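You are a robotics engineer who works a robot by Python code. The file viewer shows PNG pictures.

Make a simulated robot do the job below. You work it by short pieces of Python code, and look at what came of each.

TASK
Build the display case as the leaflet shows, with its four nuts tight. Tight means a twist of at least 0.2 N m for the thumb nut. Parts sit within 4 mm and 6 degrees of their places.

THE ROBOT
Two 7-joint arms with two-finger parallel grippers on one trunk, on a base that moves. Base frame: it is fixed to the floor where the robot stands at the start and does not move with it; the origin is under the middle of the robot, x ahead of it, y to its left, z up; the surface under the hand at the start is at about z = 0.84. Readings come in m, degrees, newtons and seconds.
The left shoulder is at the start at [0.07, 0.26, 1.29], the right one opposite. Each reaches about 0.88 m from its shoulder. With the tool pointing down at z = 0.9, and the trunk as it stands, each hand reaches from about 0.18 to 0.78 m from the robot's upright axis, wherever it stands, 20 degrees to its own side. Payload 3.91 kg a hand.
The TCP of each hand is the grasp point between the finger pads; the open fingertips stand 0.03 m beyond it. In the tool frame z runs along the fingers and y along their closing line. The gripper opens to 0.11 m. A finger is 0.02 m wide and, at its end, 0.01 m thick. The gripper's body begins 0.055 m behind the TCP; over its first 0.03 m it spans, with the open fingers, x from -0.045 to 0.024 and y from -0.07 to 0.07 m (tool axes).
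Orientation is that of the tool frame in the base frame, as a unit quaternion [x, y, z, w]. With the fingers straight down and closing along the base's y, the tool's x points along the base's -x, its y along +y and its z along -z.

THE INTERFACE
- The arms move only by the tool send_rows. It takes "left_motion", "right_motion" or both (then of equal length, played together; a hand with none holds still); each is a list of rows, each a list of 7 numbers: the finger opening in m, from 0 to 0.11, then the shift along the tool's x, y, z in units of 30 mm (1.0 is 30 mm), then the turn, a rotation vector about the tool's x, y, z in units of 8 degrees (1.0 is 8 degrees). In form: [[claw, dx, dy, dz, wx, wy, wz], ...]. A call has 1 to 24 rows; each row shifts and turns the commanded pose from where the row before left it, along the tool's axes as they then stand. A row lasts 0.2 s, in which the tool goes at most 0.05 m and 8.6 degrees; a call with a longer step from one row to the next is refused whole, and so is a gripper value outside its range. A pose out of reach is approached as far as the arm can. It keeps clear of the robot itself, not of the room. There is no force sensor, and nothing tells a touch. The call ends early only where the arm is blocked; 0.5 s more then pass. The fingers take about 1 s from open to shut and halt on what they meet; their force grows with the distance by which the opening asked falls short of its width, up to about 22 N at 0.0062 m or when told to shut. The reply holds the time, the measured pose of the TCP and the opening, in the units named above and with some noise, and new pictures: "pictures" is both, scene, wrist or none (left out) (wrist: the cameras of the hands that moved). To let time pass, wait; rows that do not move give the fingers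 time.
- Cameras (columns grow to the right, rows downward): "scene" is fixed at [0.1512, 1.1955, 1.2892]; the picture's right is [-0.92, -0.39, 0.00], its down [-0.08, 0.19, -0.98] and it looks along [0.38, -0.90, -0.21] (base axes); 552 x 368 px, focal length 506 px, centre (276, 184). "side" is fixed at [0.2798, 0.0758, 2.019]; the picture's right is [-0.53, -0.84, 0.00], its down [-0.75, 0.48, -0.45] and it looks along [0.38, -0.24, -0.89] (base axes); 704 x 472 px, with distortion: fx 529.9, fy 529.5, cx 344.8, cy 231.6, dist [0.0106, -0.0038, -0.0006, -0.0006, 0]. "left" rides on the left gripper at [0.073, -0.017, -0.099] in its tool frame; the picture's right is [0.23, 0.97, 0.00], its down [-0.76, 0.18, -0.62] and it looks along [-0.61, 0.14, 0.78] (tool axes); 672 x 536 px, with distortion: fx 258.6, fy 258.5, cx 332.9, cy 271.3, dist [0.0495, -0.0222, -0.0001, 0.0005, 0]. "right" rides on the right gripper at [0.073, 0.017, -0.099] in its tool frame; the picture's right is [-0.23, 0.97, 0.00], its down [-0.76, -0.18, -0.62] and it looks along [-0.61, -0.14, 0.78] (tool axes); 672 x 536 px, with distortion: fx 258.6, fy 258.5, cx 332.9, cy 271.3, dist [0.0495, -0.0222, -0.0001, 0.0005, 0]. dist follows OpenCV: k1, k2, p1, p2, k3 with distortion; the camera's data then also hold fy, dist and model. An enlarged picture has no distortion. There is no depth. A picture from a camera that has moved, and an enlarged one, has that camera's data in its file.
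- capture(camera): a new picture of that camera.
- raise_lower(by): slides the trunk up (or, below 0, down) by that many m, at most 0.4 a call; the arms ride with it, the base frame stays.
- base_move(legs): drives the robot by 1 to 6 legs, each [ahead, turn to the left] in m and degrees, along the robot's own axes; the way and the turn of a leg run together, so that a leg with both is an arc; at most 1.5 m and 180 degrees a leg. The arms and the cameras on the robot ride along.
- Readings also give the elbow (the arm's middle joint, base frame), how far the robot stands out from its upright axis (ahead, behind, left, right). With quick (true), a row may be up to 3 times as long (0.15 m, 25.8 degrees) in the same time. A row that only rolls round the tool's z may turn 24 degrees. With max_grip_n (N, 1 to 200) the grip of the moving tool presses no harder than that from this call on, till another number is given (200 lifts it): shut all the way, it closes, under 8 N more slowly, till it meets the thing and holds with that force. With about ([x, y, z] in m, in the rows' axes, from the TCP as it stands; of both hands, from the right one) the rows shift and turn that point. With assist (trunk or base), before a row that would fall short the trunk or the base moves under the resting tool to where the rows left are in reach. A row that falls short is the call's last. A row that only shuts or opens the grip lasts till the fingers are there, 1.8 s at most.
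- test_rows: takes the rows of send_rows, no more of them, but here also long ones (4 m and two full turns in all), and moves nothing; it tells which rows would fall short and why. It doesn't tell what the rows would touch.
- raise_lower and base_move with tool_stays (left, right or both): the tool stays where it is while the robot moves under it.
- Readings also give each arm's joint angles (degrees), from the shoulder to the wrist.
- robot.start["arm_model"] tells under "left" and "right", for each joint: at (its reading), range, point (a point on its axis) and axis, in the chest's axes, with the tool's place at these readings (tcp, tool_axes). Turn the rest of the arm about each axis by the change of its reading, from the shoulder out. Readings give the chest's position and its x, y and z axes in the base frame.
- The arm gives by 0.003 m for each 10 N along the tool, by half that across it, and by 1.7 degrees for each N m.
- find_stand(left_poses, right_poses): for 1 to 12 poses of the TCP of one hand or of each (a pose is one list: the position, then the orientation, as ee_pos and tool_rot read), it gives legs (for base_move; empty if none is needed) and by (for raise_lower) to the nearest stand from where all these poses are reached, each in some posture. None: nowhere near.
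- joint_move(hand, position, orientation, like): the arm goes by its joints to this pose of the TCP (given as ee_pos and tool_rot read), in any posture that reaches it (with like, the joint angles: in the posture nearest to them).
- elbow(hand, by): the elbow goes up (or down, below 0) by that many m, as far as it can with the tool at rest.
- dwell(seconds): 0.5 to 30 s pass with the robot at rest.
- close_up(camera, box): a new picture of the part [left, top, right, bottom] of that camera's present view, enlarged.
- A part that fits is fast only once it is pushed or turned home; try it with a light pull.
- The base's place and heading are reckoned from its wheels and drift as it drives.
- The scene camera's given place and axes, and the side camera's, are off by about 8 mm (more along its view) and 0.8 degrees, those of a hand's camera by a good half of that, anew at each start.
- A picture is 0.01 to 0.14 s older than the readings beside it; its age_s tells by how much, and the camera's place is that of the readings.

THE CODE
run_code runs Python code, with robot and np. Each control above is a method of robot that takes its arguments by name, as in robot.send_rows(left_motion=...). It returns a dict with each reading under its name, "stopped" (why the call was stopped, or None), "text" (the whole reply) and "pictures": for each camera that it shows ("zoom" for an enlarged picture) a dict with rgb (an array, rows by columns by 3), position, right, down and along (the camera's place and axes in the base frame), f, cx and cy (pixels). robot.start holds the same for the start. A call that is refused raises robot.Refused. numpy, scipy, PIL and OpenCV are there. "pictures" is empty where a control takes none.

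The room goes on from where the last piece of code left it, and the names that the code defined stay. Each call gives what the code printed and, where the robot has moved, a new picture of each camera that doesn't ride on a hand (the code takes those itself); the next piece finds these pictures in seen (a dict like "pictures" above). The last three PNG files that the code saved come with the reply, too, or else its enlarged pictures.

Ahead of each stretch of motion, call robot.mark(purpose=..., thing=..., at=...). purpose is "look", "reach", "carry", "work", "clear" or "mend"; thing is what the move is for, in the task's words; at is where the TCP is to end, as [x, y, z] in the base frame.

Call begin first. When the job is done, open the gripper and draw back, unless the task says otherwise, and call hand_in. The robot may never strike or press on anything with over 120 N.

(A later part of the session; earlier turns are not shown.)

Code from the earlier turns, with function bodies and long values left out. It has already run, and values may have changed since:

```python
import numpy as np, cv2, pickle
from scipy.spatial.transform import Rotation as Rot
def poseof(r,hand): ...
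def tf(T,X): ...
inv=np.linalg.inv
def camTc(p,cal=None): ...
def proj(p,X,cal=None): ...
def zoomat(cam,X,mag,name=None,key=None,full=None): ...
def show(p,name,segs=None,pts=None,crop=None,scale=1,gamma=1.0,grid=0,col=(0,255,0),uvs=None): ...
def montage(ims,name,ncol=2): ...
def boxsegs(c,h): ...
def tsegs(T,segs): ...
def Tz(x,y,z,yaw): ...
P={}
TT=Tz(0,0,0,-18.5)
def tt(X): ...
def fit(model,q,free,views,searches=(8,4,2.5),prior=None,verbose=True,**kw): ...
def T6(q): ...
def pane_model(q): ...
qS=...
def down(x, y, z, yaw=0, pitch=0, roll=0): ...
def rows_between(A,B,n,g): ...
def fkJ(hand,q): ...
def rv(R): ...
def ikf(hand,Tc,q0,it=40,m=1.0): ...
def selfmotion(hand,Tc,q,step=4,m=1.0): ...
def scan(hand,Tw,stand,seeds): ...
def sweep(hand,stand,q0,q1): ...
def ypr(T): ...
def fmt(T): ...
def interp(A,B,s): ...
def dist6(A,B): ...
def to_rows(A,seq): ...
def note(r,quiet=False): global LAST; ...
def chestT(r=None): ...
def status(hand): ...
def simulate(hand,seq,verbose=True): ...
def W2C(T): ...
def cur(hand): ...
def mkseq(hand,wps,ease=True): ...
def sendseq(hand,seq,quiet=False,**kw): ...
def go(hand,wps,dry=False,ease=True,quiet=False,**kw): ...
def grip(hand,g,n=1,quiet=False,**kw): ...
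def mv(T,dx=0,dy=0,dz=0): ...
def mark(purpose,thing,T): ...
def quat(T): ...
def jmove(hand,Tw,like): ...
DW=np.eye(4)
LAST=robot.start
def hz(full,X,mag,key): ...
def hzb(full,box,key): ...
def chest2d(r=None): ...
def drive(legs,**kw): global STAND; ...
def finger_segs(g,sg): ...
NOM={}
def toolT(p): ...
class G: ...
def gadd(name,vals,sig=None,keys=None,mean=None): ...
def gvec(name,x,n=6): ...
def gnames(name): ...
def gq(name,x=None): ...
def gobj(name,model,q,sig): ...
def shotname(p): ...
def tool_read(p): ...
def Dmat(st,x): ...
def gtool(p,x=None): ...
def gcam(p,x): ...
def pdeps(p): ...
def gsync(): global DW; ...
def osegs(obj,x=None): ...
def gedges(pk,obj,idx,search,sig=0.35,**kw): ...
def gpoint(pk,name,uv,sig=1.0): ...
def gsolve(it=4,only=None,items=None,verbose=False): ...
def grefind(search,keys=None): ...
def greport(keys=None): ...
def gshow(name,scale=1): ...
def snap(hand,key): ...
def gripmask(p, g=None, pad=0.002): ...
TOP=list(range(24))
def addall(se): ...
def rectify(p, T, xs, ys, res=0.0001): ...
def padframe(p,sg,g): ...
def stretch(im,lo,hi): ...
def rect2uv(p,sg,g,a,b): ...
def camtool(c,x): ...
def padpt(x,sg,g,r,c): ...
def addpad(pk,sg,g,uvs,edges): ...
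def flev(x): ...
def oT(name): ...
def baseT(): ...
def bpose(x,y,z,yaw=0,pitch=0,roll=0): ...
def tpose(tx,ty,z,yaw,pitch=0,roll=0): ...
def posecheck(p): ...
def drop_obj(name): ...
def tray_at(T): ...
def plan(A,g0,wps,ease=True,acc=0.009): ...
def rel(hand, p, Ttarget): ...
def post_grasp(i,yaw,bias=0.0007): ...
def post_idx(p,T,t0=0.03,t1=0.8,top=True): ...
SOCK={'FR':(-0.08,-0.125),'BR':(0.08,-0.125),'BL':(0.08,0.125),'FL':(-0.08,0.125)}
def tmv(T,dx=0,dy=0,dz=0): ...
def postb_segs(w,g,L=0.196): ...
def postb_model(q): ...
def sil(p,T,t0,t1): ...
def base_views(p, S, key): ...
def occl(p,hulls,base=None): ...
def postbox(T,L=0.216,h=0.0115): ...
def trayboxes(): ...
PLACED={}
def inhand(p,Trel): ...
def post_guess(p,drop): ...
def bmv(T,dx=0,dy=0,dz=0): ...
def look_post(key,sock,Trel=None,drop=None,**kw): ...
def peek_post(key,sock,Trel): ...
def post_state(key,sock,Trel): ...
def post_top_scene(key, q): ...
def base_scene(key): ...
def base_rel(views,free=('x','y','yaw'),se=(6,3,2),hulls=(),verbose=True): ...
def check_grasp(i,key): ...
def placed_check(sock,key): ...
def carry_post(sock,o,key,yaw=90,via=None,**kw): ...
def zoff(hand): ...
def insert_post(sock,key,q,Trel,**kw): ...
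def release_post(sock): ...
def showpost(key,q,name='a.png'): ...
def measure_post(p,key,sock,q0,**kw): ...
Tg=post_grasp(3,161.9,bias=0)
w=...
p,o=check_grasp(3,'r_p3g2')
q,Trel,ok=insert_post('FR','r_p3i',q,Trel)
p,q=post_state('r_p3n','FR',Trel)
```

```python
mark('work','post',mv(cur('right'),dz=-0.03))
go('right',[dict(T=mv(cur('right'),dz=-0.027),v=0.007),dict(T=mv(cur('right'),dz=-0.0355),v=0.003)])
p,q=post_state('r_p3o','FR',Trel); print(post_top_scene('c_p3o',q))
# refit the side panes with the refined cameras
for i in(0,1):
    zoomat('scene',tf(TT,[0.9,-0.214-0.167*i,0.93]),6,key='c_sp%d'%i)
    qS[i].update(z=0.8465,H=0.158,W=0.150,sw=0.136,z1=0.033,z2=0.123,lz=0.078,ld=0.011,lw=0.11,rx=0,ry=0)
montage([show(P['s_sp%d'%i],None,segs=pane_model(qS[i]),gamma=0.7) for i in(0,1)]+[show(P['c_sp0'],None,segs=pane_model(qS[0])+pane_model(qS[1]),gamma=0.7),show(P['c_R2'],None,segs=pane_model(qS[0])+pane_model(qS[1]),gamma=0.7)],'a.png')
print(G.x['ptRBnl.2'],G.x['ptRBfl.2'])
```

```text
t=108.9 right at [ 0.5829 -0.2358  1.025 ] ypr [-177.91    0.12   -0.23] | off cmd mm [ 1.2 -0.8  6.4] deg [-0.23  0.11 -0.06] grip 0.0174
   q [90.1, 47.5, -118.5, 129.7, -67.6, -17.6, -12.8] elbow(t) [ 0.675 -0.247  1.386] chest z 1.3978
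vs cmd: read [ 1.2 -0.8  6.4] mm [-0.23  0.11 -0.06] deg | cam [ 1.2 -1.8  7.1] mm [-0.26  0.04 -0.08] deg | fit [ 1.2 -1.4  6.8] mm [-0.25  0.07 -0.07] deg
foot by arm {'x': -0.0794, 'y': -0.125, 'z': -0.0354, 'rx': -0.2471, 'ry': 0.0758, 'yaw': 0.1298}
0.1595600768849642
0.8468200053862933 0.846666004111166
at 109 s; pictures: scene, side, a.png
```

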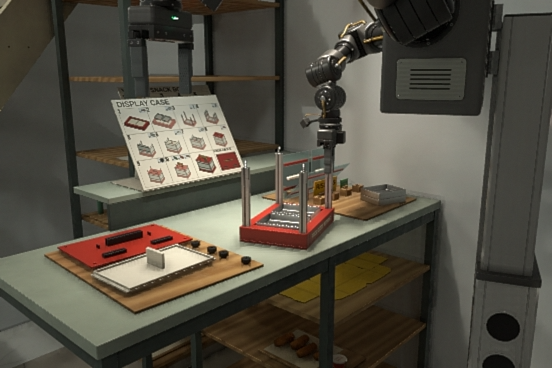

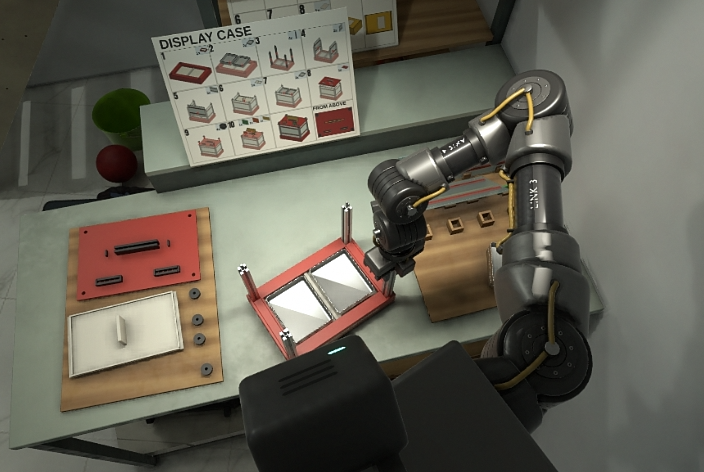

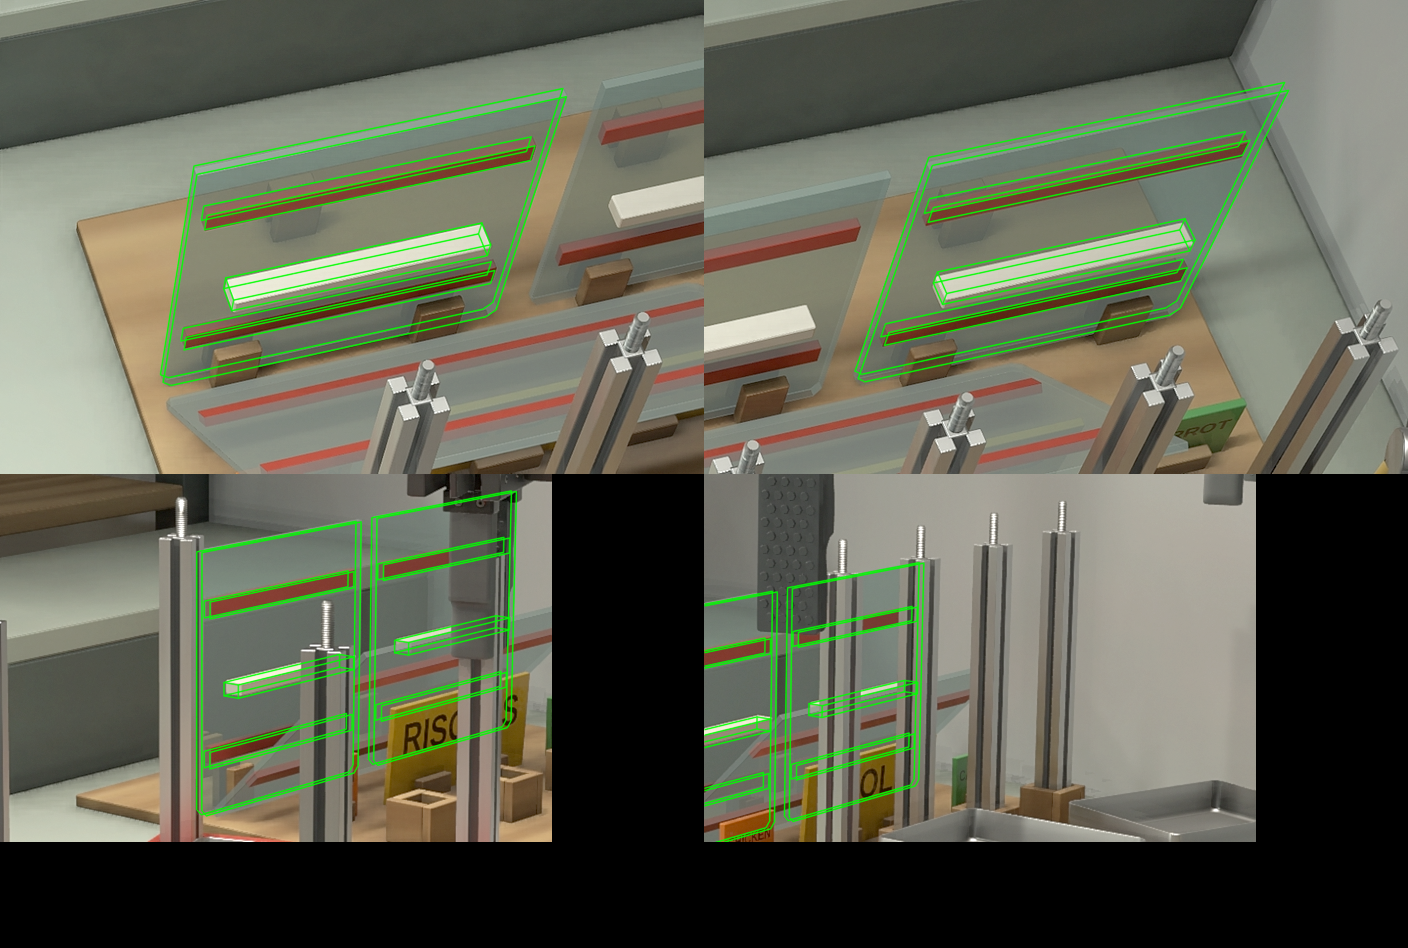

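```python
idx=[9,3,(2,.05,.9),(10,.05,.9),12,13,15,20,21,23,(33,.1,.9),(35,.1,.9),32,34,(31,.1,.9)]
for i in(0,1):
    qS[i],E=fit(pane_model,qS[i],['x','y','ry','yaw'],[('s_sp%d'%i,idx),('c_sp0',[(4,0.1,0.95),(3,0.05,0.95) if i==0 else (3,0.55,0.95),(20,0.55,0.95),(22,0.05,0.45)])],searches=(5,3,2),prior=dict(ry=0.5))
    print(tt([qS[i]['x'],qS[i]['y'],qS[i]['z']]))
def pane_grasp(q,yaw_add,lean=0,eng=0.028,dy=0):
    T=T6(q); c=tf(T,[0,dy,q['H']-eng+0.03]); return down(c[0],c[1],c[2],q['yaw']+yaw_add,lean)
Tg=pane_grasp(qS[0],270); print(fmt(Tg))
Th=bpose(0,-0.125,0.160+0.164,180)
T0=mv(cur('right'),dz=0.004)
w1=[dict(T=mv(T0,dz=0.085),v=0.03,b=0.035,g=0.04),dict(T=mv(Tg,dz=0.085),v=0.04,b=0.04,g=0.035),dict(T=Tg,v=0.018)]
w2=[dict(T=mv(Tg,dz=0.13),v=0.02,b=0.07),dict(T=tpose(0.82,-0.16,1.24,225),v=0.035,b=0.06),dict(T=mv(Th,dz=0.034),v=0.035,b=0.012),dict(T=mv(Th,dz=0.008),v=0.008),dict(T=Th,v=0.0025)]
def trace(hand,wps,step=3):
    seq=mkseq(hand,wps); q_=np.array(LAST[hand+'_joint angles'],float); Ci=inv(chestT())
    for k,(N,g) in enumerate(seq):
        q_,e=ikf(hand,Ci@N,q_,m=2)
        if k%step==0 or k==len(seq)-1 or e>0.001: print(k,tt((DW@N)[:3,3]).round(3),ypr(N).round(0),q_.round(0),tt(tf(DW@inv(Ci),fkJ(hand,q_)[2][3])).round(3),round(e,4))
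trace('right',w1+w2)
```

```text
{'x': 0.7843, 'y': -0.485, 'ry': -0.6612, 'yaw': -18.2072}
   [('s_sp0', 348, 0.47), ('c_sp0', 60, 1.33)]
[ 0.8976 -0.2111  0.8465]
{'x': 0.7315, 'y': -0.645, 'ry': -0.602, 'yaw': -18.2176}
   [('s_sp1', 345, 0.31), ('c_sp0', 53, 1.33)]
[ 0.8983 -0.3795  0.8465]
[ 0.7825 -0.4845  1.0065] ypr [-108.21   -0.     -0.  ]
0 [ 0.626 -0.038  1.03 ] [-178.   -0.   -0.] [  91.   48. -118.  130.  -68.  -17.  -13.] [ 0.675 -0.248  1.387] 0.0
3 [ 0.633 -0.042  1.097] [-176.   -0.   -0.] [ 101.   50. -116.  136.  -73.   -7.  -10.] [ 0.666 -0.262  1.436] 0.0
6 [ 0.694 -0.082  1.104] [-160.   -0.   -0.] [ 103.   57. -116.  123.  -73.   -2.  -44.] [ 0.644 -0.3    1.438] 0.0
9 [ 0.781 -0.137  1.098] [-138.   -0.   -0.] [ 104.   58. -119.  101.  -72.    4.  -90.] [ 0.637 -0.31   1.436] 0.0
12 [ 0.863 -0.19   1.093] [-117.   -0.   -0.] [ 103.   53. -124.   75.  -68.   13. -130.] [ 0.656 -0.281  1.435] 0.0
15 [ 0.896 -0.211  1.055] [-108.   -0.   -0.] [  96.   48. -128.   60.  -62.   20. -146.] [ 0.674 -0.25   1.409] 0.0
18 [ 0.896 -0.211  1.009] [-108.   -0.   -0.] [  90.   46. -128.   55.  -57.   21. -146.] [ 0.678 -0.239  1.379] 0.0
21 [ 0.896 -0.211  1.044] [-108.   -0.   -0.] [  95.   47. -128.   59.  -61.   20. -146.] [ 0.675 -0.248  1.402] 0.0
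24 [ 0.892 -0.209  1.107] [-109.   -0.   -0.] [ 103.   49. -128.   64.  -68.   20. -145.] [ 0.667 -0.26   1.44 ] 0.0
27 [ 0.861 -0.188  1.183] [-120.   -0.   -0.] [ 113.   53. -124.   76.  -79.   17. -128.] [ 0.645 -0.285  1.481] 0.0
30 [ 0.806 -0.141  1.236] [-140.   -0.   -0.] [ 124.   54. -125.   96.  -82.   19.  -92.] [ 0.625 -0.296  1.52 ] 0.0
33 [ 0.752 -0.076  1.241] [-160.   -0.   -0.] [ 124.   51. -119.  111.  -81.   18.  -53.] [ 0.631 -0.281  1.529] 0.0
36 [ 0.709 -0.022  1.242] [-175.   -0.   -0.] [ 122.   46. -114.  121.  -79.   19.  -22.] [ 0.644 -0.251  1.538] 0.0
39 [ 0.701 -0.013  1.221] [-178.   -0.   -0.] [ 119.   45. -114.  123.  -77.   16.  -16.] [ 0.652 -0.243  1.528] 0.0
42 [ 0.701 -0.013  1.211] [-178.   -0.   -0.] [ 118.   45. -115.  123.  -76.   14.  -16.] [ 0.655 -0.242  1.522] 0.0
43 [ 0.701 -0.013  1.209] [-178.   -0.   -0.] [ 118.   45. -115.  123.  -76.   14.  -16.] [ 0.656 -0.242  1.52 ] 0.0
at 109 s; pictures: none, as the robot has not moved
```

```python
T0=release_post('FR')
mark('reach','side pane',Tg); go('right',w1)
p=snap('right','r_s0g'); posecheck(p)
T=T6(qS[0]); hz(p,tf(T,[0,0.04,0.11]),2.2,'r_s0gz'); hz(p,tf(T,[0,0.06,0.14]),4,'r_s0gt')
zoomat('scene',tf(T,[0,0,0.1]),6,key='c_s0g')
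montage([show(p,None,segs=pane_model(qS[0]),gamma=0.7,crop=(0,0,672,400)),show(P['r_s0gz'],None,segs=pane_model(qS[0])[:12],gamma=0.7),show(P['r_s0gt'],None,gamma=0.7),show(P['c_s0g'],None,segs=pane_model(qS[0])[:12],gamma=0.7)],'a.png')
```

```text
t=114.8 right at [ 0.7846 -0.4856  1.0064] ypr [-108.32   -0.09   -0.07] | off cmd mm [ 2.1 -1.1 -0.1] deg [ 0.07 -0.09 -0.11] grip 0.0359
   q [89.5, 46.0, -127.3, 55.3, -57.4, 20.0, -145.8] elbow(t) [ 0.679 -0.239  1.377] chest z 1.3988
vs cmd: read [ 2.1 -1.1 -0.1] mm [ 0.07 -0.09 -0.11] deg | cam [ 1.7 -0.4  1.1] mm [-0.04 -0.15 -0.08] deg | fit [ 1.8 -0.7  0.7] mm [ 0.01 -0.13 -0.09] deg
at 115 s; pictures: scene, side, a.png
```

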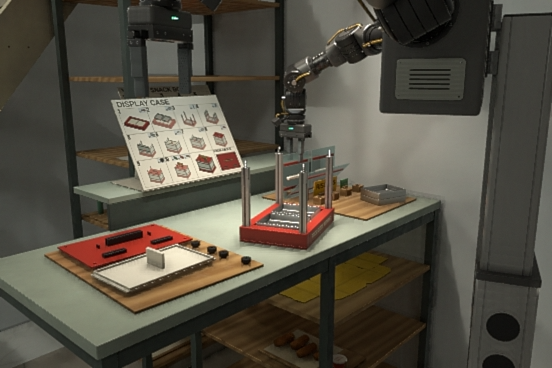

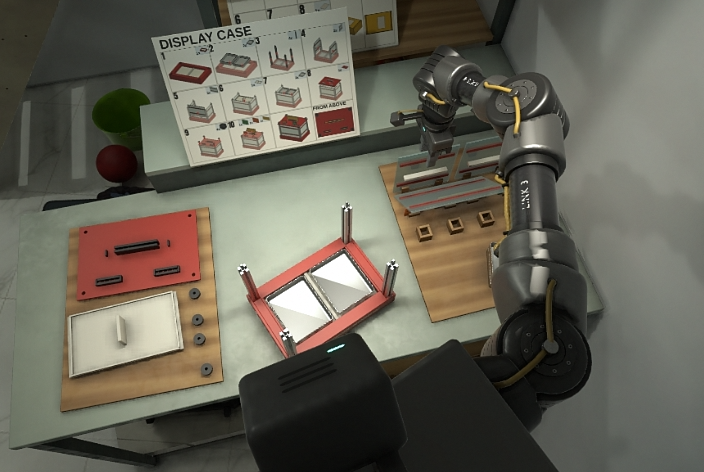

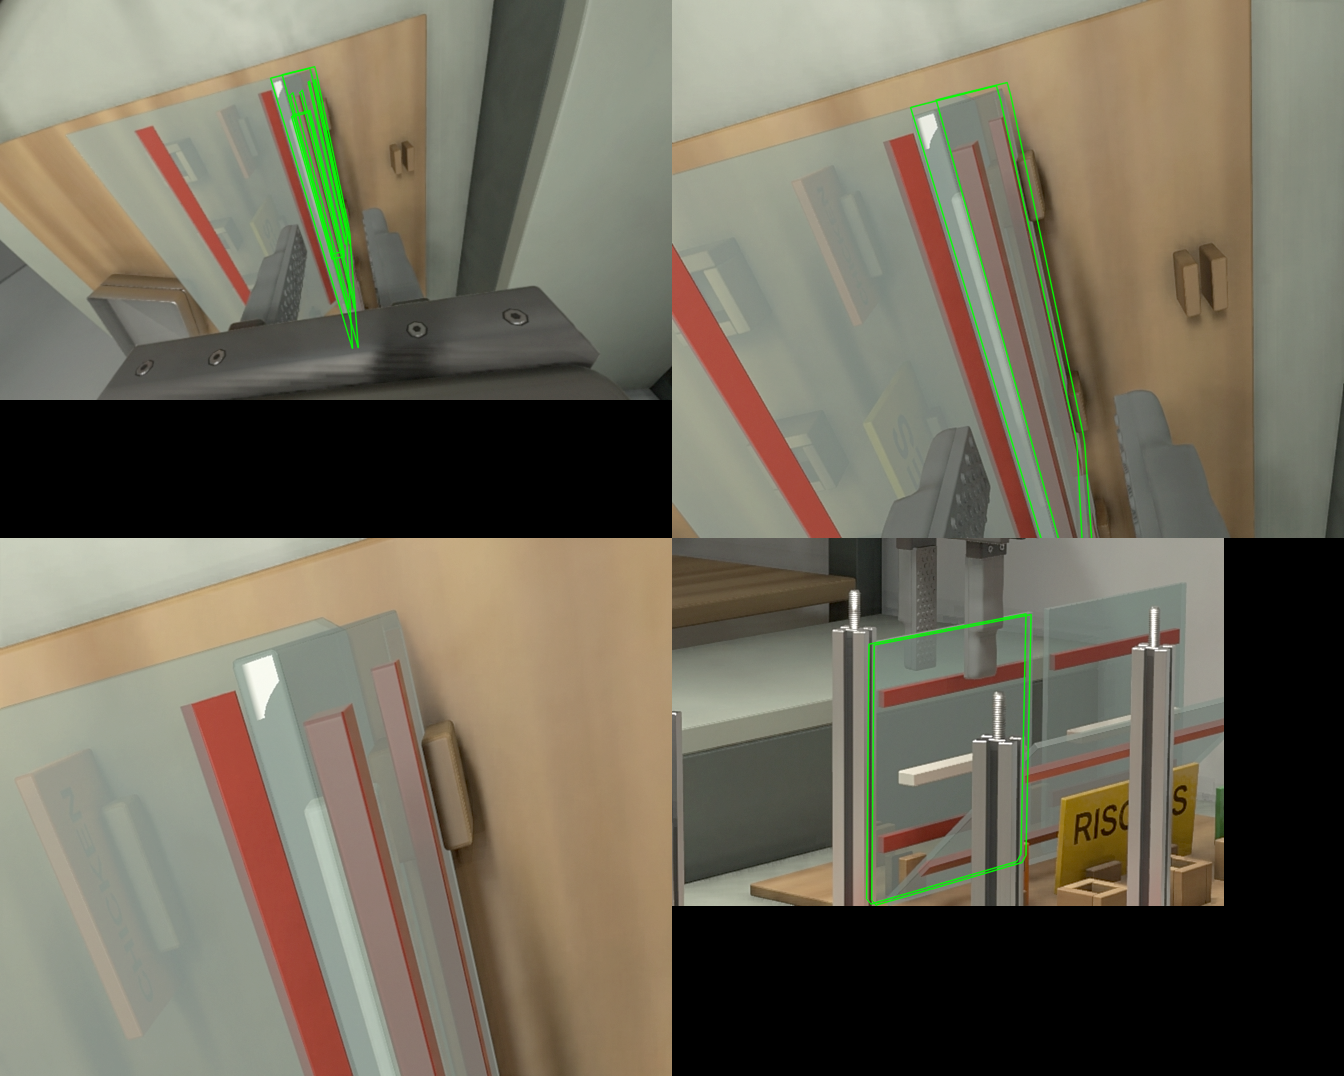

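```python
def pane_model2(q):
    S=pane_model(q); T=T6(q); h=q['t']/2
    for y in(q['W']/2,-q['W']/2): S.append((tf(T,[-h,y,q['H']]),tf(T,[h,y,q['H']])))  # -2: +y end, -1: -y end of the top face
    return S
N=len(pane_model2(qS[0]))
qS[0].update(ry=0); qS[0]['x']-=0.001
qS[0],E=fit(pane_model2,qS[0],['x','y','ry','yaw'],[('r_s0gt',[(3,0.02,0.4),(9,0.02,0.4),(N-2,0.2,0.8),(8,0.05,0.95),(2,0.1,0.95)]),('r_s0gz',[(3,0.02,0.6),(9,0.02,0.6),(6,0.2,0.95)])],searches=(9,5,3),prior=dict(ry=0.5,yaw=0.3))
o=tf(inv(gtool(p)),tf(T6(qS[0]),[0,0,0.158])); print('pane top centre in tool',o,'yaw',qS[0]['yaw']+270-360-ypr(gtool(p))[0])
show(P['r_s0gt'],'a.png',segs=pane_model2(qS[0]),gamma=0.7,crop=(150,50,550,400),scale=2)
```

```text
{'x': 0.7818, 'y': -0.4854, 'ry': -0.1484, 'yaw': -18.9906}
   [('r_s0gt', 110, 0.82), ('r_s0gz', 141, 0.83)]
pane top centre in tool [-0.001  -0.0027  0.0026] yaw -0.688474166328902
at 115 s; pictures: a.png
```

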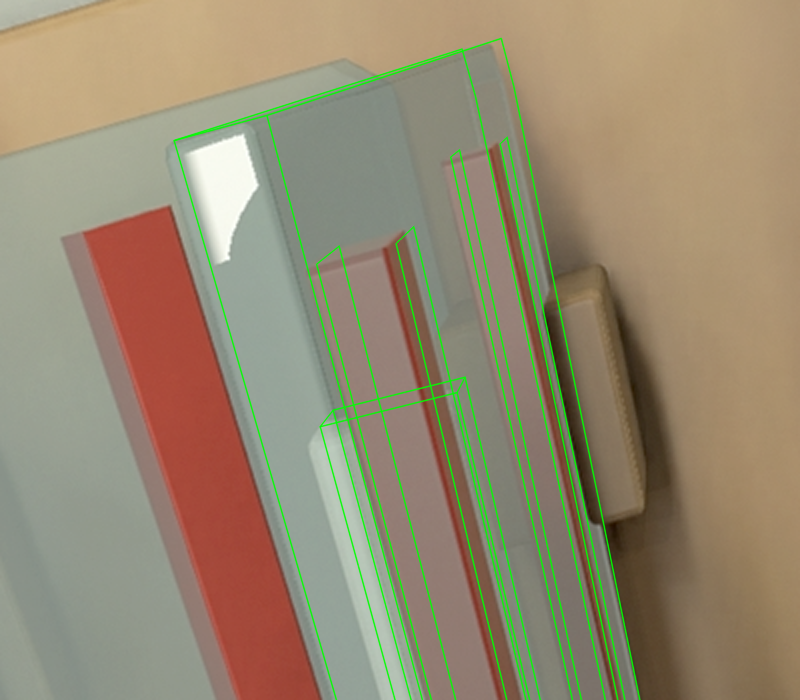

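```python
go('right',[dict(T=cur('right')@Tz(-0.0005,-0.0014,0.0005,0),v=0.001)],quiet=True)
grip('right',0.0)
Tg=cur('right')
Th=bpose(0,-0.125,0.160+0.164,180)
w2=[dict(T=mv(Tg,dz=0.13),v=0.02,b=0.07),dict(T=tpose(0.82,-0.16,1.245,225),v=0.035,b=0.06),dict(T=mv(Th,dz=0.036),v=0.03,b=0.01),dict(T=mv(Th,dz=0.022),v=0.006)]
mark('carry','side pane',mv(Th,dz=-0.164)); go('right',w2)
p=snap('right','r_s0h'); posecheck(p)
X=tf(baseT(),[0.08,-0.125,0.17]); hz(p,X,5,'r_s0hz'); zoomat('side',tf(baseT(),[0,-0.125,0.17]),5,key='s_s0h'); zoomat('scene',tf(baseT(),[0,-0.125,0.2]),5,key='c_s0h')
montage([show(p,None,gamma=0.7,crop=(0,0,672,400)),show(P['r_s0hz'],None,gamma=0.7),show(P['s_s0h'],None,gamma=0.7),show(P['c_s0h'],None,gamma=0.7)],'a.png')
```

```text
t=116.3 right at [ 0.7826 -0.4855  1.007 ] ypr [-108.32   -0.09   -0.07] | off cmd mm [ 1.6 -1.   1. ] deg [ 0.07 -0.09 -0.11] grip 0.0034
   q [89.6, 46.5, -127.2, 56.1, -57.3, 19.5, -145.6] elbow(t) [ 0.679 -0.243  1.378] chest z 1.3988
t=121.0 right at [ 0.662  -0.2347  1.23  ] ypr [-178.14   -0.     -0.  ] | off cmd mm [ 1.  -0.1 -0.6] deg [ 0.   -0.   -0.08] grip 0.0034
   q [124.8, 43.7, -120.9, 123.3, -72.1, 17.3, -15.6] elbow(t) [ 0.645 -0.238  1.553] chest z 1.4002
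vs cmd: read [ 1.  -0.1 -0.6] mm [ 0.   -0.   -0.08] deg | cam [ 1.3 -0.3 -1.6] mm [-0.13 -0.07 -0.09] deg | fit [ 1.2 -0.2 -1.2] mm [-0.08 -0.04 -0.09] deg
at 121 s; pictures: scene, side, a.png
```

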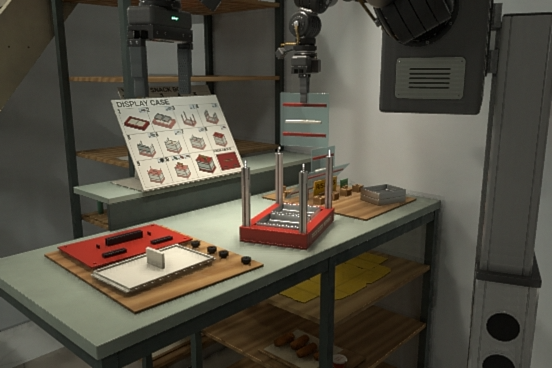

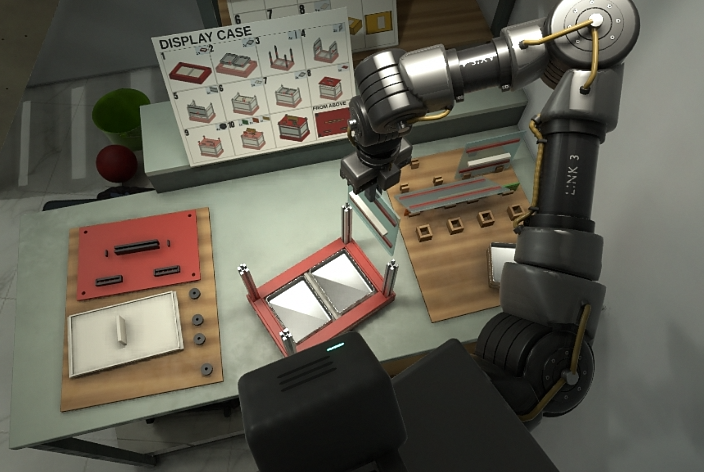

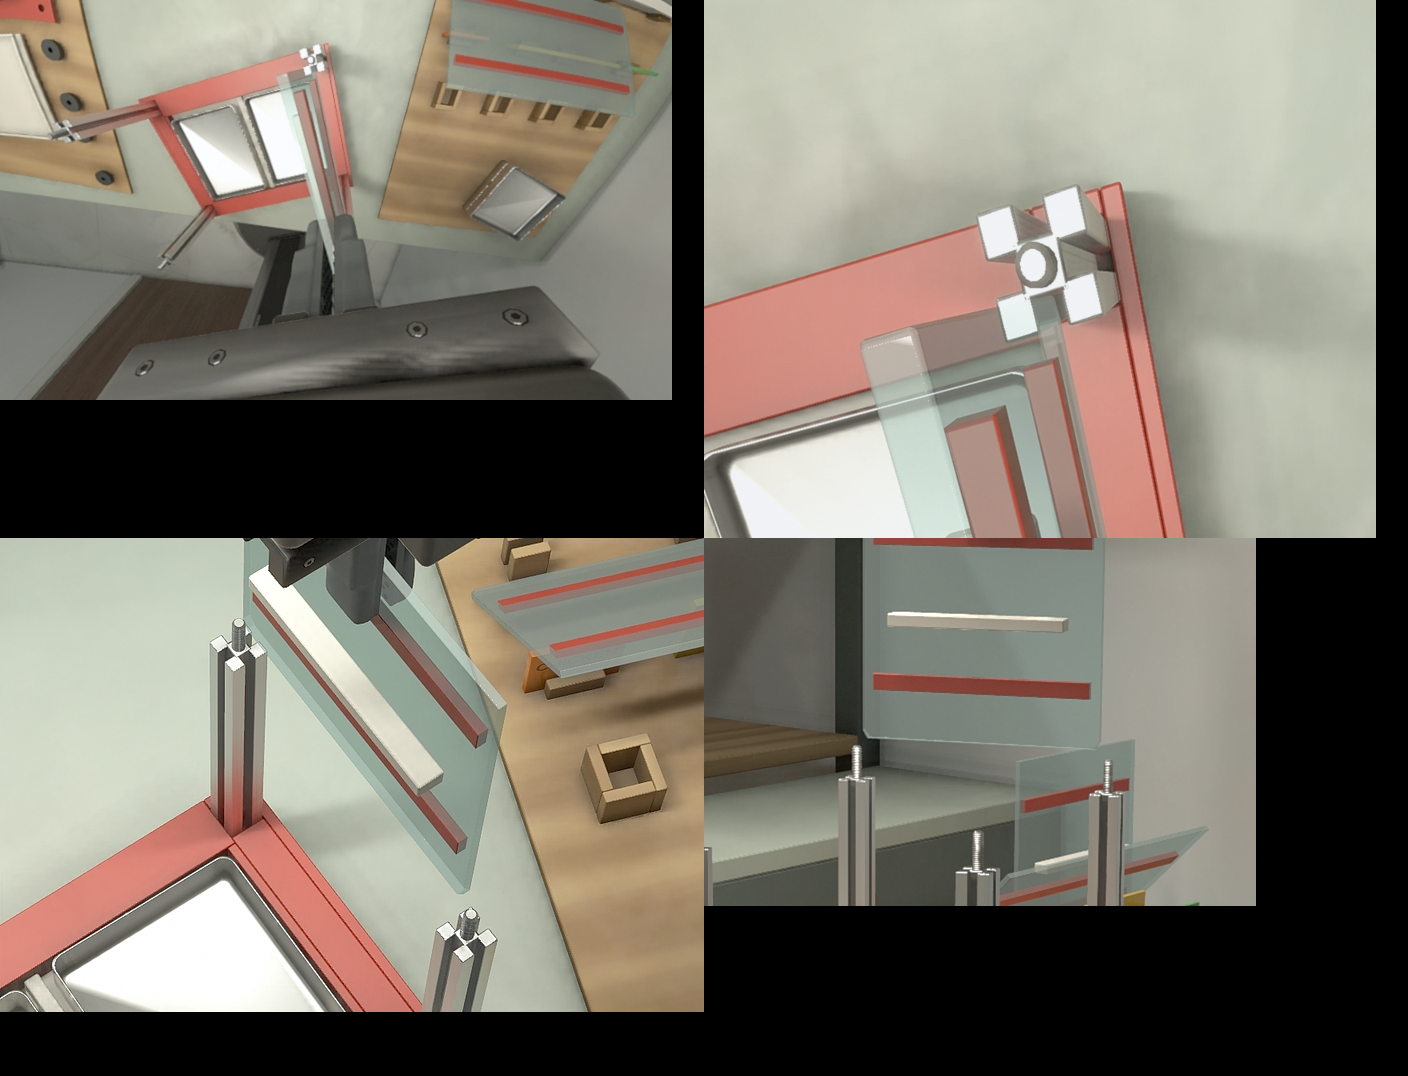

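```python
lib8=r'''
FACES=[(2,-1,1,-1),(2,-1,0,1),(2,-1,1,1),(2,-1,0,-1),(2,1,1,-1),(2,1,0,1),(2,1,1,1),(2,1,0,-1),(0,-1,1,-1),(0,1,1,-1),(0,1,1,1),(0,-1,1,1)]
def rayhit(c,X,T,ctr,half,eps=0.0008):
    # True where the way from c to the points X passes through the box
    Ti=inv(T); o=tf(Ti,c)-ctr; e=tf(Ti,X)-ctr; d=e-o; L=np.linalg.norm(d,axis=1); d=np.where(np.abs(d)<1e-9,1e-9,d)
    t1=(-np.array(half)-o)/d; t2=(np.array(half)-o)/d; tn=np.minimum(t1,t2).max(1); tx=np.maximum(t1,t2).min(1)
    return (tn<tx)&(tn<1-eps/L)&(tx>0)
def box_edges(p,T,boxes,use,occ=(),mode='sil',trim=0.1):
    # boxes: (centre, half, opaque); gives (segment, t0, t1) for the runs of edges that the camera sees
    c=camTc(p)[:3,3]; cl=tf(inv(T),c); out=[]; ts=np.linspace(trim,1-trim,25)
    for bi in use:
        md=mode
        if isinstance(bi,tuple): bi,md=bi
        ctr,half,_=boxes[bi]; S=boxsegs(ctr,half); r=cl-np.array(ctr)
        for j,(a1,s1,a2,s2) in enumerate(FACES):
            f1=r[a1]*s1>half[a1]; f2=r[a2]*s2>half[a2]
            if not((f1!=f2) if md=='sil' else ((f1 or f2) and (md=='vis' or j in md))): continue
            X=tf(T,S[j][0]+(S[j][1]-S[j][0])*ts[:,None]); ok=np.ones(len(ts),bool)
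            for bj,(c2,h2,op) in enumerate(boxes):
                if op and bj!=bi: ok&=~rayhit(c,X,T,np.array(c2),np.array(h2)+0.0004,eps=0.0015)
            for T2,c2,h2 in occ: ok&=~rayhit(c,X,T2,np.array(c2),h2)
            k=0
            while k<len(ts):
                if ok[k]:
                    m=k
                    while m+1<len(ts) and ok[m+1]: m+=1
                    if m-k>=2: out.append((12*bi+j,ts[k],ts[m]))
                    k=m+1
                else: k+=1
    return out
def bsegs(T,boxes): return tsegs(T,sum([boxsegs(c,h) for c,h,_ in boxes],[]))
def grip_occ(T,g):
    o=[(T,(0,s*(g/2+0.005),0.016),(0.0115,0.0062,0.016)) for s in(1,-1)]+[(T,(0,s*(g/2+0.01),-0.025),(0.0125,0.0115,0.031)) for s in(1,-1)]
    return o+[(T,(-0.01,0,-0.071),(0.036,0.072,0.018))]
def arm_occ(hand):
    T=DW@poseof(LAST,hand); o=grip_occ(T,LAST[hand+'_grip_width'])+[(T,(-0.012,0,-0.115),(0.05,0.068,0.035)),(T,(0,0,-0.19),(0.058,0.058,0.07))]
    C=DW@chestT(); Pp=tf(C,fkJ(hand,LAST[hand+'_joint angles'])[2])
    for a,b,r in((Pp[1],Pp[3],0.075),(Pp[3],Pp[5],0.062)):
        z=(b-a)/np.linalg.norm(b-a); x=np.cross(z,[0,0,1.]); x/=np.linalg.norm(x); M=np.eye(4); M[:3,:3]=np.c_[x,np.cross(z,x),z]; M[:3,3]=(a+b)/2
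        o.append((M,(0,0,0),(r,r,np.linalg.norm(b-a)/2+0.06)))
    o.append((T@NOM[hand],(0,0,-0.012),(0.024,0.024,0.022)))
    return o
def head_occ(): return [(DW@chestT(),(0.03,0,0.19),(0.082,0.082,0.1)),(DW@chestT(),(-0.02,0,-0.1),(0.125,0.18,0.2))]
def fitbox(boxfn,q,free,views,frame=None,searches=(8,4,2.5),prior=None,verbose=True,**kw):
    # views: (picture key, boxes to use, occluders)
    F=np.eye(4) if frame is None else frame
    model=lambda qq: bsegs(F@T6(qq),boxfn(qq))
    V=[(k,box_edges(P[k],F@T6(q),boxfn(q),use,occ)) for k,use,occ in views]
    return fit(model,q,free,V,searches=searches,prior=prior,verbose=verbose,**kw)
def T2q(T,**k):
    e=Rot.from_matrix(T[:3,:3]).as_euler('xyz',degrees=True); return dict(k,x=T[0,3],y=T[1,3],z=T[2,3],rx=e[0],ry=e[1],yaw=e[2])
def pane_boxes(q):
    B=[((0,0,q['H']/2),(q['t']/2,q['W']/2,q['H']/2),False)]+[((0,0,z),(q['st']/2,q['sw']/2,q['sh']/2),True) for z in(q['z1'],q['z2'])]
    if 'lz' in q: B.append(((-q['t']/2-q['ld']/2,0,q['lz']-q['lh']/2),(q['ld']/2,q['lw']/2,q['lh']/2),True))
    return B
def ptop_boxes(q):
    e=0.00295; c=0.0059
    return [((sx*c,sy*c,-0.03),(e,e,0.03),True) for sx,sy in[(-1,-1),(1,-1),(1,1),(-1,1)]]+[((0,0,-0.03),(0.0037,0.0037,0.03),True),((0,0,0.01),(0.0022,0.0022,0.01),True)]
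def post_occ(skip=()): return [(baseT(),(x,y,0.08),(0.0097,0.0097,0.081)) for k,(x,y) in SOCK.items() if k not in skip]+[(baseT(),(x,y,0.17),(0.0033,0.0033,0.011)) for k,(x,y) in SOCK.items() if k not in skip]
'''
open('/workdir/lib8.py','w').write(lib8); exec(lib8)
def hand_pose_from_case(p,key,held=(),extra=()):
    ks=[]
    for j,(x,y) in enumerate([(0.08,0.11),(-0.08,0.11),(0.08,-0.11),(-0.08,-0.11)]):
        X=tf(baseT(),[x,y,0]); uv=proj(p,X)[0]; q=tf(inv(camTc(p)),X)
        if q[2]>0.05 and np.hypot(q[0],q[1])<1.6*q[2] and 10<uv[0]<662 and 10<uv[1]<330 and gripmask(p,pad=-0.002)(uv): ks.append(key+'b%d'%j); hz(p,X,4,ks[-1])
    hulls=trayboxes()+[postbox(baseT()@T6(v),h=0.0105) for v in PLACED.values()]+list(held)+list(extra)
    for se in(12,6,3):
        for k in ks: gedges(k,'base',TOP,se,mask=occl(P[k],hulls))
        gsolve(2,only=[shotname(p)])
    posecheck(p); greport([(k,'base') for k in ks])
SP=dict(H=0.158,W=0.150,t=0.004,z1=0.034,z2=0.124,st=0.0045,sh=0.010,sw=0.136,lz=0.078,lh=0.008,ld=0.011,lw=0.11)
Rp=inv(down(0,0,0.1605,270)); 
q=T2q(inv(baseT())@gtool(p)@Rp,**SP)
hand_pose_from_case(p,'r_s0h',held=[bsegs(baseT()@T6(q),pane_boxes(q))])
q=T2q(inv(baseT())@gtool(p)@Rp,**SP); print({k:round(float(q[k]),4) for k in('x','y','z','rx','ry','yaw')})
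go_=grip_occ(gtool(p),0.004); ao=arm_occ('right')+post_occ()
zoomat('scene',tf(baseT(),[0,-0.125,0.26]),5,key='c_s0h2'); hz(p,tf(baseT()@T6(q),[0,0.02,0.06]),2.5,'r_s0hu')
q,E=fitbox(pane_boxes,q,['x','y','z','rx','ry','yaw','z1','z2','sw','lz','lw','ld','H','W','sh','st'],[('r_s0hz',[1,2,(0,[5,6,7])],go_),('r_s0hu',[1,2],go_),('s_s0h',[0,1,2,3],ao),('c_s0h2',[0,1,2,3],ao)],frame=baseT(),prior=dict(H=0.001,W=0.0005,sh=0.0003,st=0.0002,ld=0.0005))
TOPS={}
for s in('BR','FR'):
    qq=dict(x=SOCK[s][0],y=SOCK[s][1],z=0.16,yaw=0)
    v=[('s_s0h',[(i,[4,5,6,7]) for i in range(4)],arm_occ('right'))]+([('r_s0hz',[(i,[4,5,6,7]) for i in range(4)],[])] if s=='BR' else [])
    TOPS[s],E=fitbox(ptop_boxes,qq,['x','y'],v,frame=baseT(),searches=(5,3,2))
sg=bsegs(baseT()@T6(q),pane_boxes(q))+sum([bsegs(baseT()@T6(TOPS[s]),ptop_boxes(0))[i*12+4:i*12+8] for s in TOPS for i in range(4)],[])
montage([show(P['r_s0hz'],None,segs=sg,gamma=0.7,crop=(130,150,480,450),scale=2),show(P['s_s0h'],None,segs=sg,gamma=0.7,crop=(180,20,540,450),scale=1.5)],'a.png')
```

```text
vs cmd: read [ 1.  -0.1 -0.6] mm [ 0.   -0.   -0.08] deg | cam [ 1.3 -0.3 -1.6] mm [-0.13 -0.07 -0.09] deg | fit [ 0.8 -1.1 -0.8] mm [-0.06 -0.05 -0.1 ] deg
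[('r_s0hb0', 'base', 101, 0.27), ('r_s0hb1', 'base', 125, 0.18), ('r_s0hb2', 'base', 84, 0.51), ('r_s0hb3', 'base', 89, 0.29)]
{'x': 0.0009, 'y': -0.1263, 'z': 0.1847, 'rx': 0.0457, 'ry': -0.0637, 'yaw': -90.1012}
{'x': 0.0005, 'y': -0.1257, 'z': 0.1859, 'rx': -0.0434, 'ry': 0.0575, 'yaw': -90.535, 'z1': 0.0348, 'z2': 0.1228, 'sw': 0.1368, 'lz': 0.0785, 'lw': 0.11, 'ld': 0.0099, 'H': 0.1586, 'W': 0.1507, 'sh': 0.0091, 'st': 0.0049}
   [('r_s0hz', 39, 0.44), ('r_s0hu', 177, 0.41), ('s_s0h', 242, 0.46), ('c_s0h2', 365, 0.15)]
{'x': 0.0801, 'y': -0.1254}
   [('s_s0h', 35, 0.79), ('r_s0hz', 80, 0.62)]
{'x': -0.08, 'y': -0.1249}
   [('s_s0h', 42, 0.65)]
at 121 s; pictures: a.png
```

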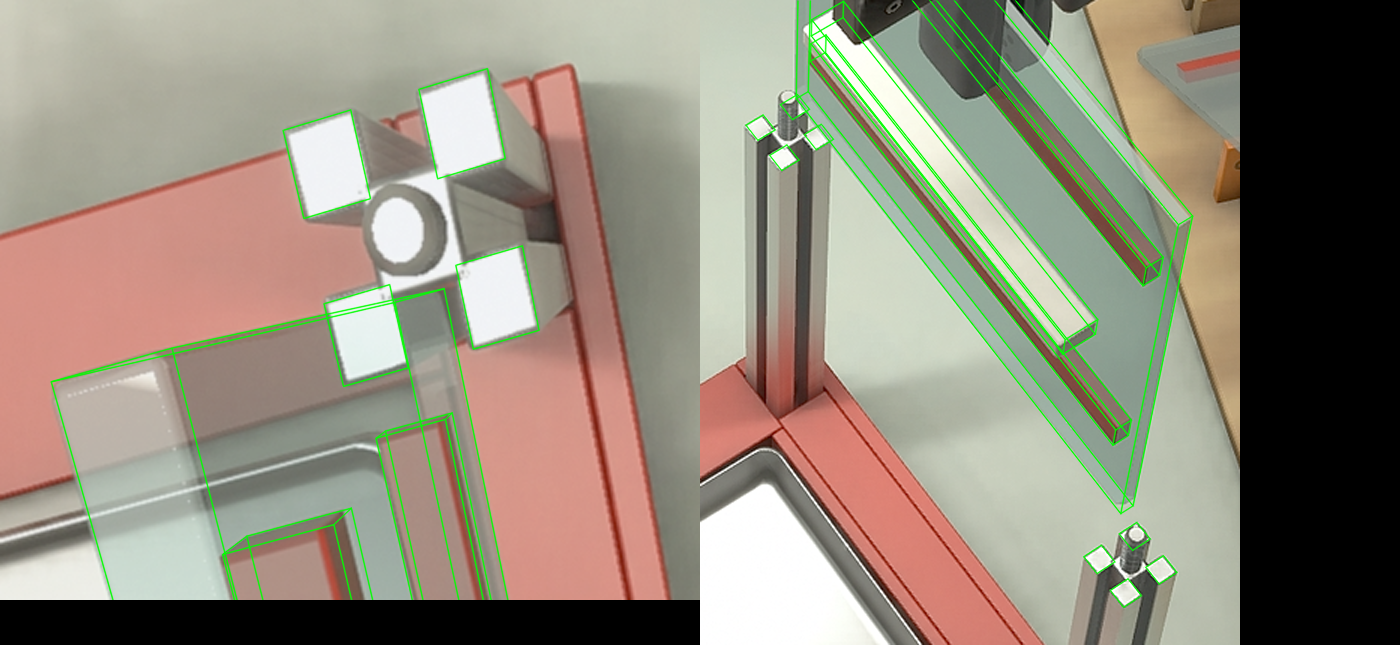

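```python
SP.update(z1=0.0345,z2=0.1232,sh=0.0095,st=0.0044,sw=0.1365,ld=0.010,H=0.158,lz=0.078)
def rot_about(T,c,yaw=0,rx=0,ry=0):
    R=np.eye(4); Bm=baseT()[:3,:3]; R[:3,:3]=Bm@Rot.from_euler('xyz',[rx,ry,yaw],degrees=True).as_matrix()@Bm.T; R[:3,3]=c-R[:3,:3]@c; return R@T
def look_pane(key,Rp,dims,ends,gdim=0.004,side=True,free=('x','y','z','ry'),held_extra=()):
    p=snap('right',key); q=T2q(inv(baseT())@gtool(p)@Rp,**dims)
    hand_pose_from_case(p,key,held=[bsegs(baseT()@T6(q),pane_boxes(q))],extra=held_extra)
    q=T2q(inv(baseT())@gtool(p)@Rp,**dims); print('by arm',{k:round(float(q[k]),4) for k in('x','y','z','rx','ry','yaw')})
    c=(np.array(SOCK[ends[0]])+SOCK[ends[1]])/2; k='s'+key[1:]; kc='c'+key[1:]
    hz(p,tf(baseT(),[*SOCK[ends[0]],0.165]),6,key+'z'); hz(p,tf(baseT()@T6(q),[0,0,0.05]),2.5,key+'u')
    zoomat('side',tf(baseT(),[*c,0.18]),5,key=k); zoomat('scene',tf(baseT(),[*c,0.235]),5,key=kc)
    go_=grip_occ(gtool(p),gdim); ao=arm_occ('right')+post_occ()+head_occ(); nb=len(pane_boxes(q))
    views=[(key+'z',[1],go_),(key+'u',[1],go_),(kc,list(range(nb)),ao)]+([(k,list(range(nb)),ao)] if side else [])
    q,E=fitbox(pane_boxes,q,list(free),views,frame=baseT(),searches=(6,4,2.5))
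    if side: q2,E=fitbox(pane_boxes,q,['x','y','yaw'],[views[-1],views[-2]],frame=baseT(),searches=(3,2))
    qq=dict(x=SOCK[ends[0]][0],y=SOCK[ends[0]][1],z=0.16,yaw=0)
    qt,E=fitbox(ptop_boxes,qq,['x','y'],[(key+'z',[(i,[4,5,6,7]) for i in range(4)],[])],frame=baseT(),searches=(6,3,2)); TOPS[ends[0]]=qt
    sg=bsegs(baseT()@T6(q),pane_boxes(q))[:24]+sum([bsegs(baseT()@T6(TOPS[s]),ptop_boxes(0))[i*12+4:i*12+8] for s in ends if s in TOPS for i in range(4)],[])
    u,v=proj(P[key+'z'],tf(baseT(),[*SOCK[ends[0]],0.16]))[0]; u2,v2=proj(P[k],tf(baseT(),[*SOCK[ends[1]],0.165]))[0]
    montage([show(P[key+'z'],None,segs=sg,gamma=0.7,crop=(u-100,v-70,u+100,v+150),scale=2),show(P[key+'z'],None,gamma=1,crop=(u-100,v-70,u+100,v+150),scale=2),show(P[k],None,segs=sg,gamma=0.7,crop=(u2-55,v2-80,u2+55,v2+30),scale=4)],'a.png',3)
    return p,q,inv(gtool(p))@baseT()@T6(q)
q['yaw']=-90.3; Rp=inv(gtool(p))@baseT()@T6(q)
T1=bmv(rot_about(cur('right'),cur('right')[:3,3],yaw=0.1),-0.0005,0.0004,-0.003)
go('right',[dict(T=T1,v=0.002),dict(T=mv(T1,dz=-0.0195),v=0.004)])
p,q,Rp=look_pane('r_s0i',Rp,SP,('BR','FR'))
```

```text
t=122.7 right at [ 0.6598 -0.2349  1.2079] ypr [-178.14   -0.     -0.  ] | off cmd mm [-0.7 -0.7 -0.2] deg [ 0.   -0.   -0.18] grip 0.0034
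   q [122.0, 43.9, -121.3, 123.7, -71.0, 14.2, -15.3] elbow(t) [ 0.652 -0.236  1.541] chest z 1.4002
vs cmd: read [-0.7 -0.7 -0.2] mm [ 0.   -0.   -0.18] deg | cam [ 0.4 -0.4 -0.2] mm [-0.04 -0.02 -0.1 ] deg | fit [-0.1 -1.7  0.7] mm [-0.02 -0.09 -0.16] deg
[('r_s0ib0', 'base', 95, 0.27), ('r_s0ib1', 'base', 123, 0.17), ('r_s0ib2', 'base', 78, 0.55), ('r_s0ib3', 'base', 89, 0.22)]
by arm {'x': -0.0008, 'y': -0.1258, 'z': 0.165, 'rx': 0.0017, 'ry': 0.0939, 'yaw': -90.2603}
{'x': -0.0009, 'y': -0.1258, 'z': 0.1655, 'ry': -0.1794}
   [('r_s0iz', 9, 0.66), ('r_s0iu', 95, 1.69), ('c_s0i', 368, 0.52), ('s_s0i', 237, 0.47)]
{'x': -0.0009, 'y': -0.1256, 'yaw': -89.9821}
   [('s_s0i', 237, 0.2), ('c_s0i', 367, 0.38)]
{'x': 0.08, 'y': -0.1255}
   [('r_s0iz', 82, 0.48)]
at 123 s; pictures: scene, side, a.png
```

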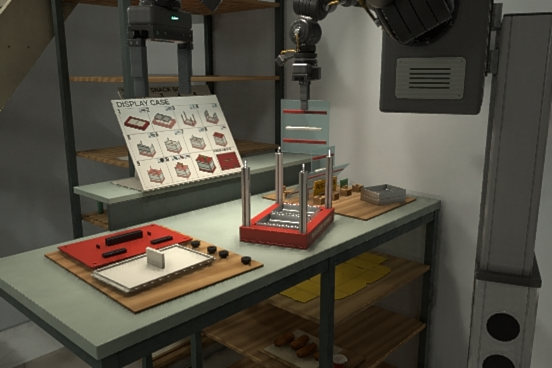

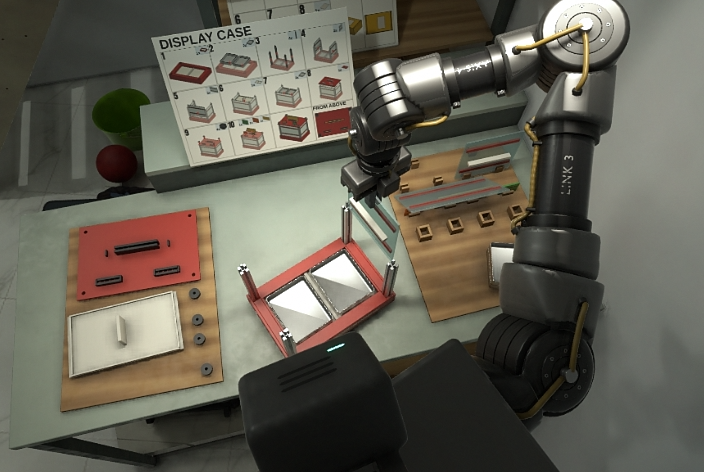

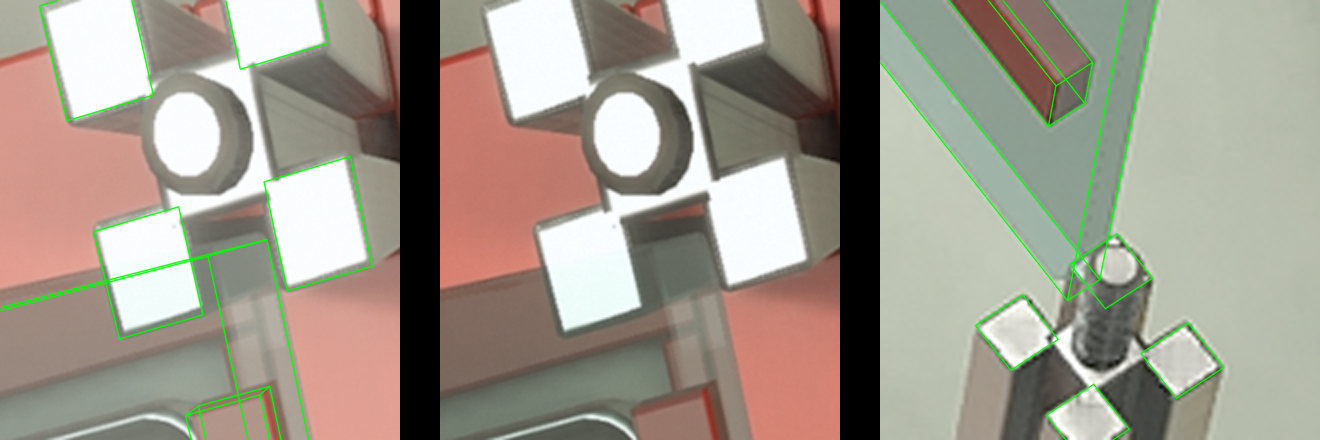

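```python
q['yaw']=-90.05; Rp=inv(gtool(p))@baseT()@T6(q)
go('right',[dict(T=bmv(cur('right'),0.0007,0.0007,-0.0035),v=0.0012)])
p,q,Rp=look_pane('r_s0j',Rp,SP,('BR','FR'))
```

```text
t=123.9 right at [ 0.662  -0.2346  1.2056] ypr [-178.14   -0.     -0.  ] | off cmd mm [ 0.8 -1.1  1. ] deg [ 0.   -0.   -0.18] grip 0.0034
   q [121.3, 43.6, -121.4, 123.4, -70.7, 13.7, -15.4] elbow(t) [ 0.654 -0.234  1.537] chest z 1.4002
vs cmd: read [ 0.8 -1.1  1. ] mm [ 0.   -0.   -0.18] deg | cam [ 2.2 -0.2  1. ] mm [-0.19 -0.02 -0.2 ] deg | fit [ 1.1 -1.1  0.9] mm [-0.05 -0.02 -0.16] deg
[('r_s0jb0', 'base', 94, 0.34), ('r_s0jb1', 'base', 117, 0.19), ('r_s0jb2', 'base', 76, 0.4), ('r_s0jb3', 'base', 83, 0.32)]
by arm {'x': 0.0008, 'y': -0.1246, 'z': 0.1621, 'rx': -0.0696, 'ry': -0.202, 'yaw': -90.0508}
{'x': 0.0005, 'y': -0.1244, 'z': 0.1618, 'ry': -0.2521}
   [('r_s0jz', 9, 0.32), ('r_s0ju', 98, 1.96), ('c_s0j', 365, 0.39), ('s_s0j', 246, 0.28)]
{'x': 0.0005, 'y': -0.1244, 'yaw': -90.0195}
   [('s_s0j', 245, 0.25), ('c_s0j', 365, 0.38)]
{'x': 0.0802, 'y': -0.1255}
   [('r_s0jz', 83, 0.51)]
at 124 s; pictures: scene, side, a.png
```

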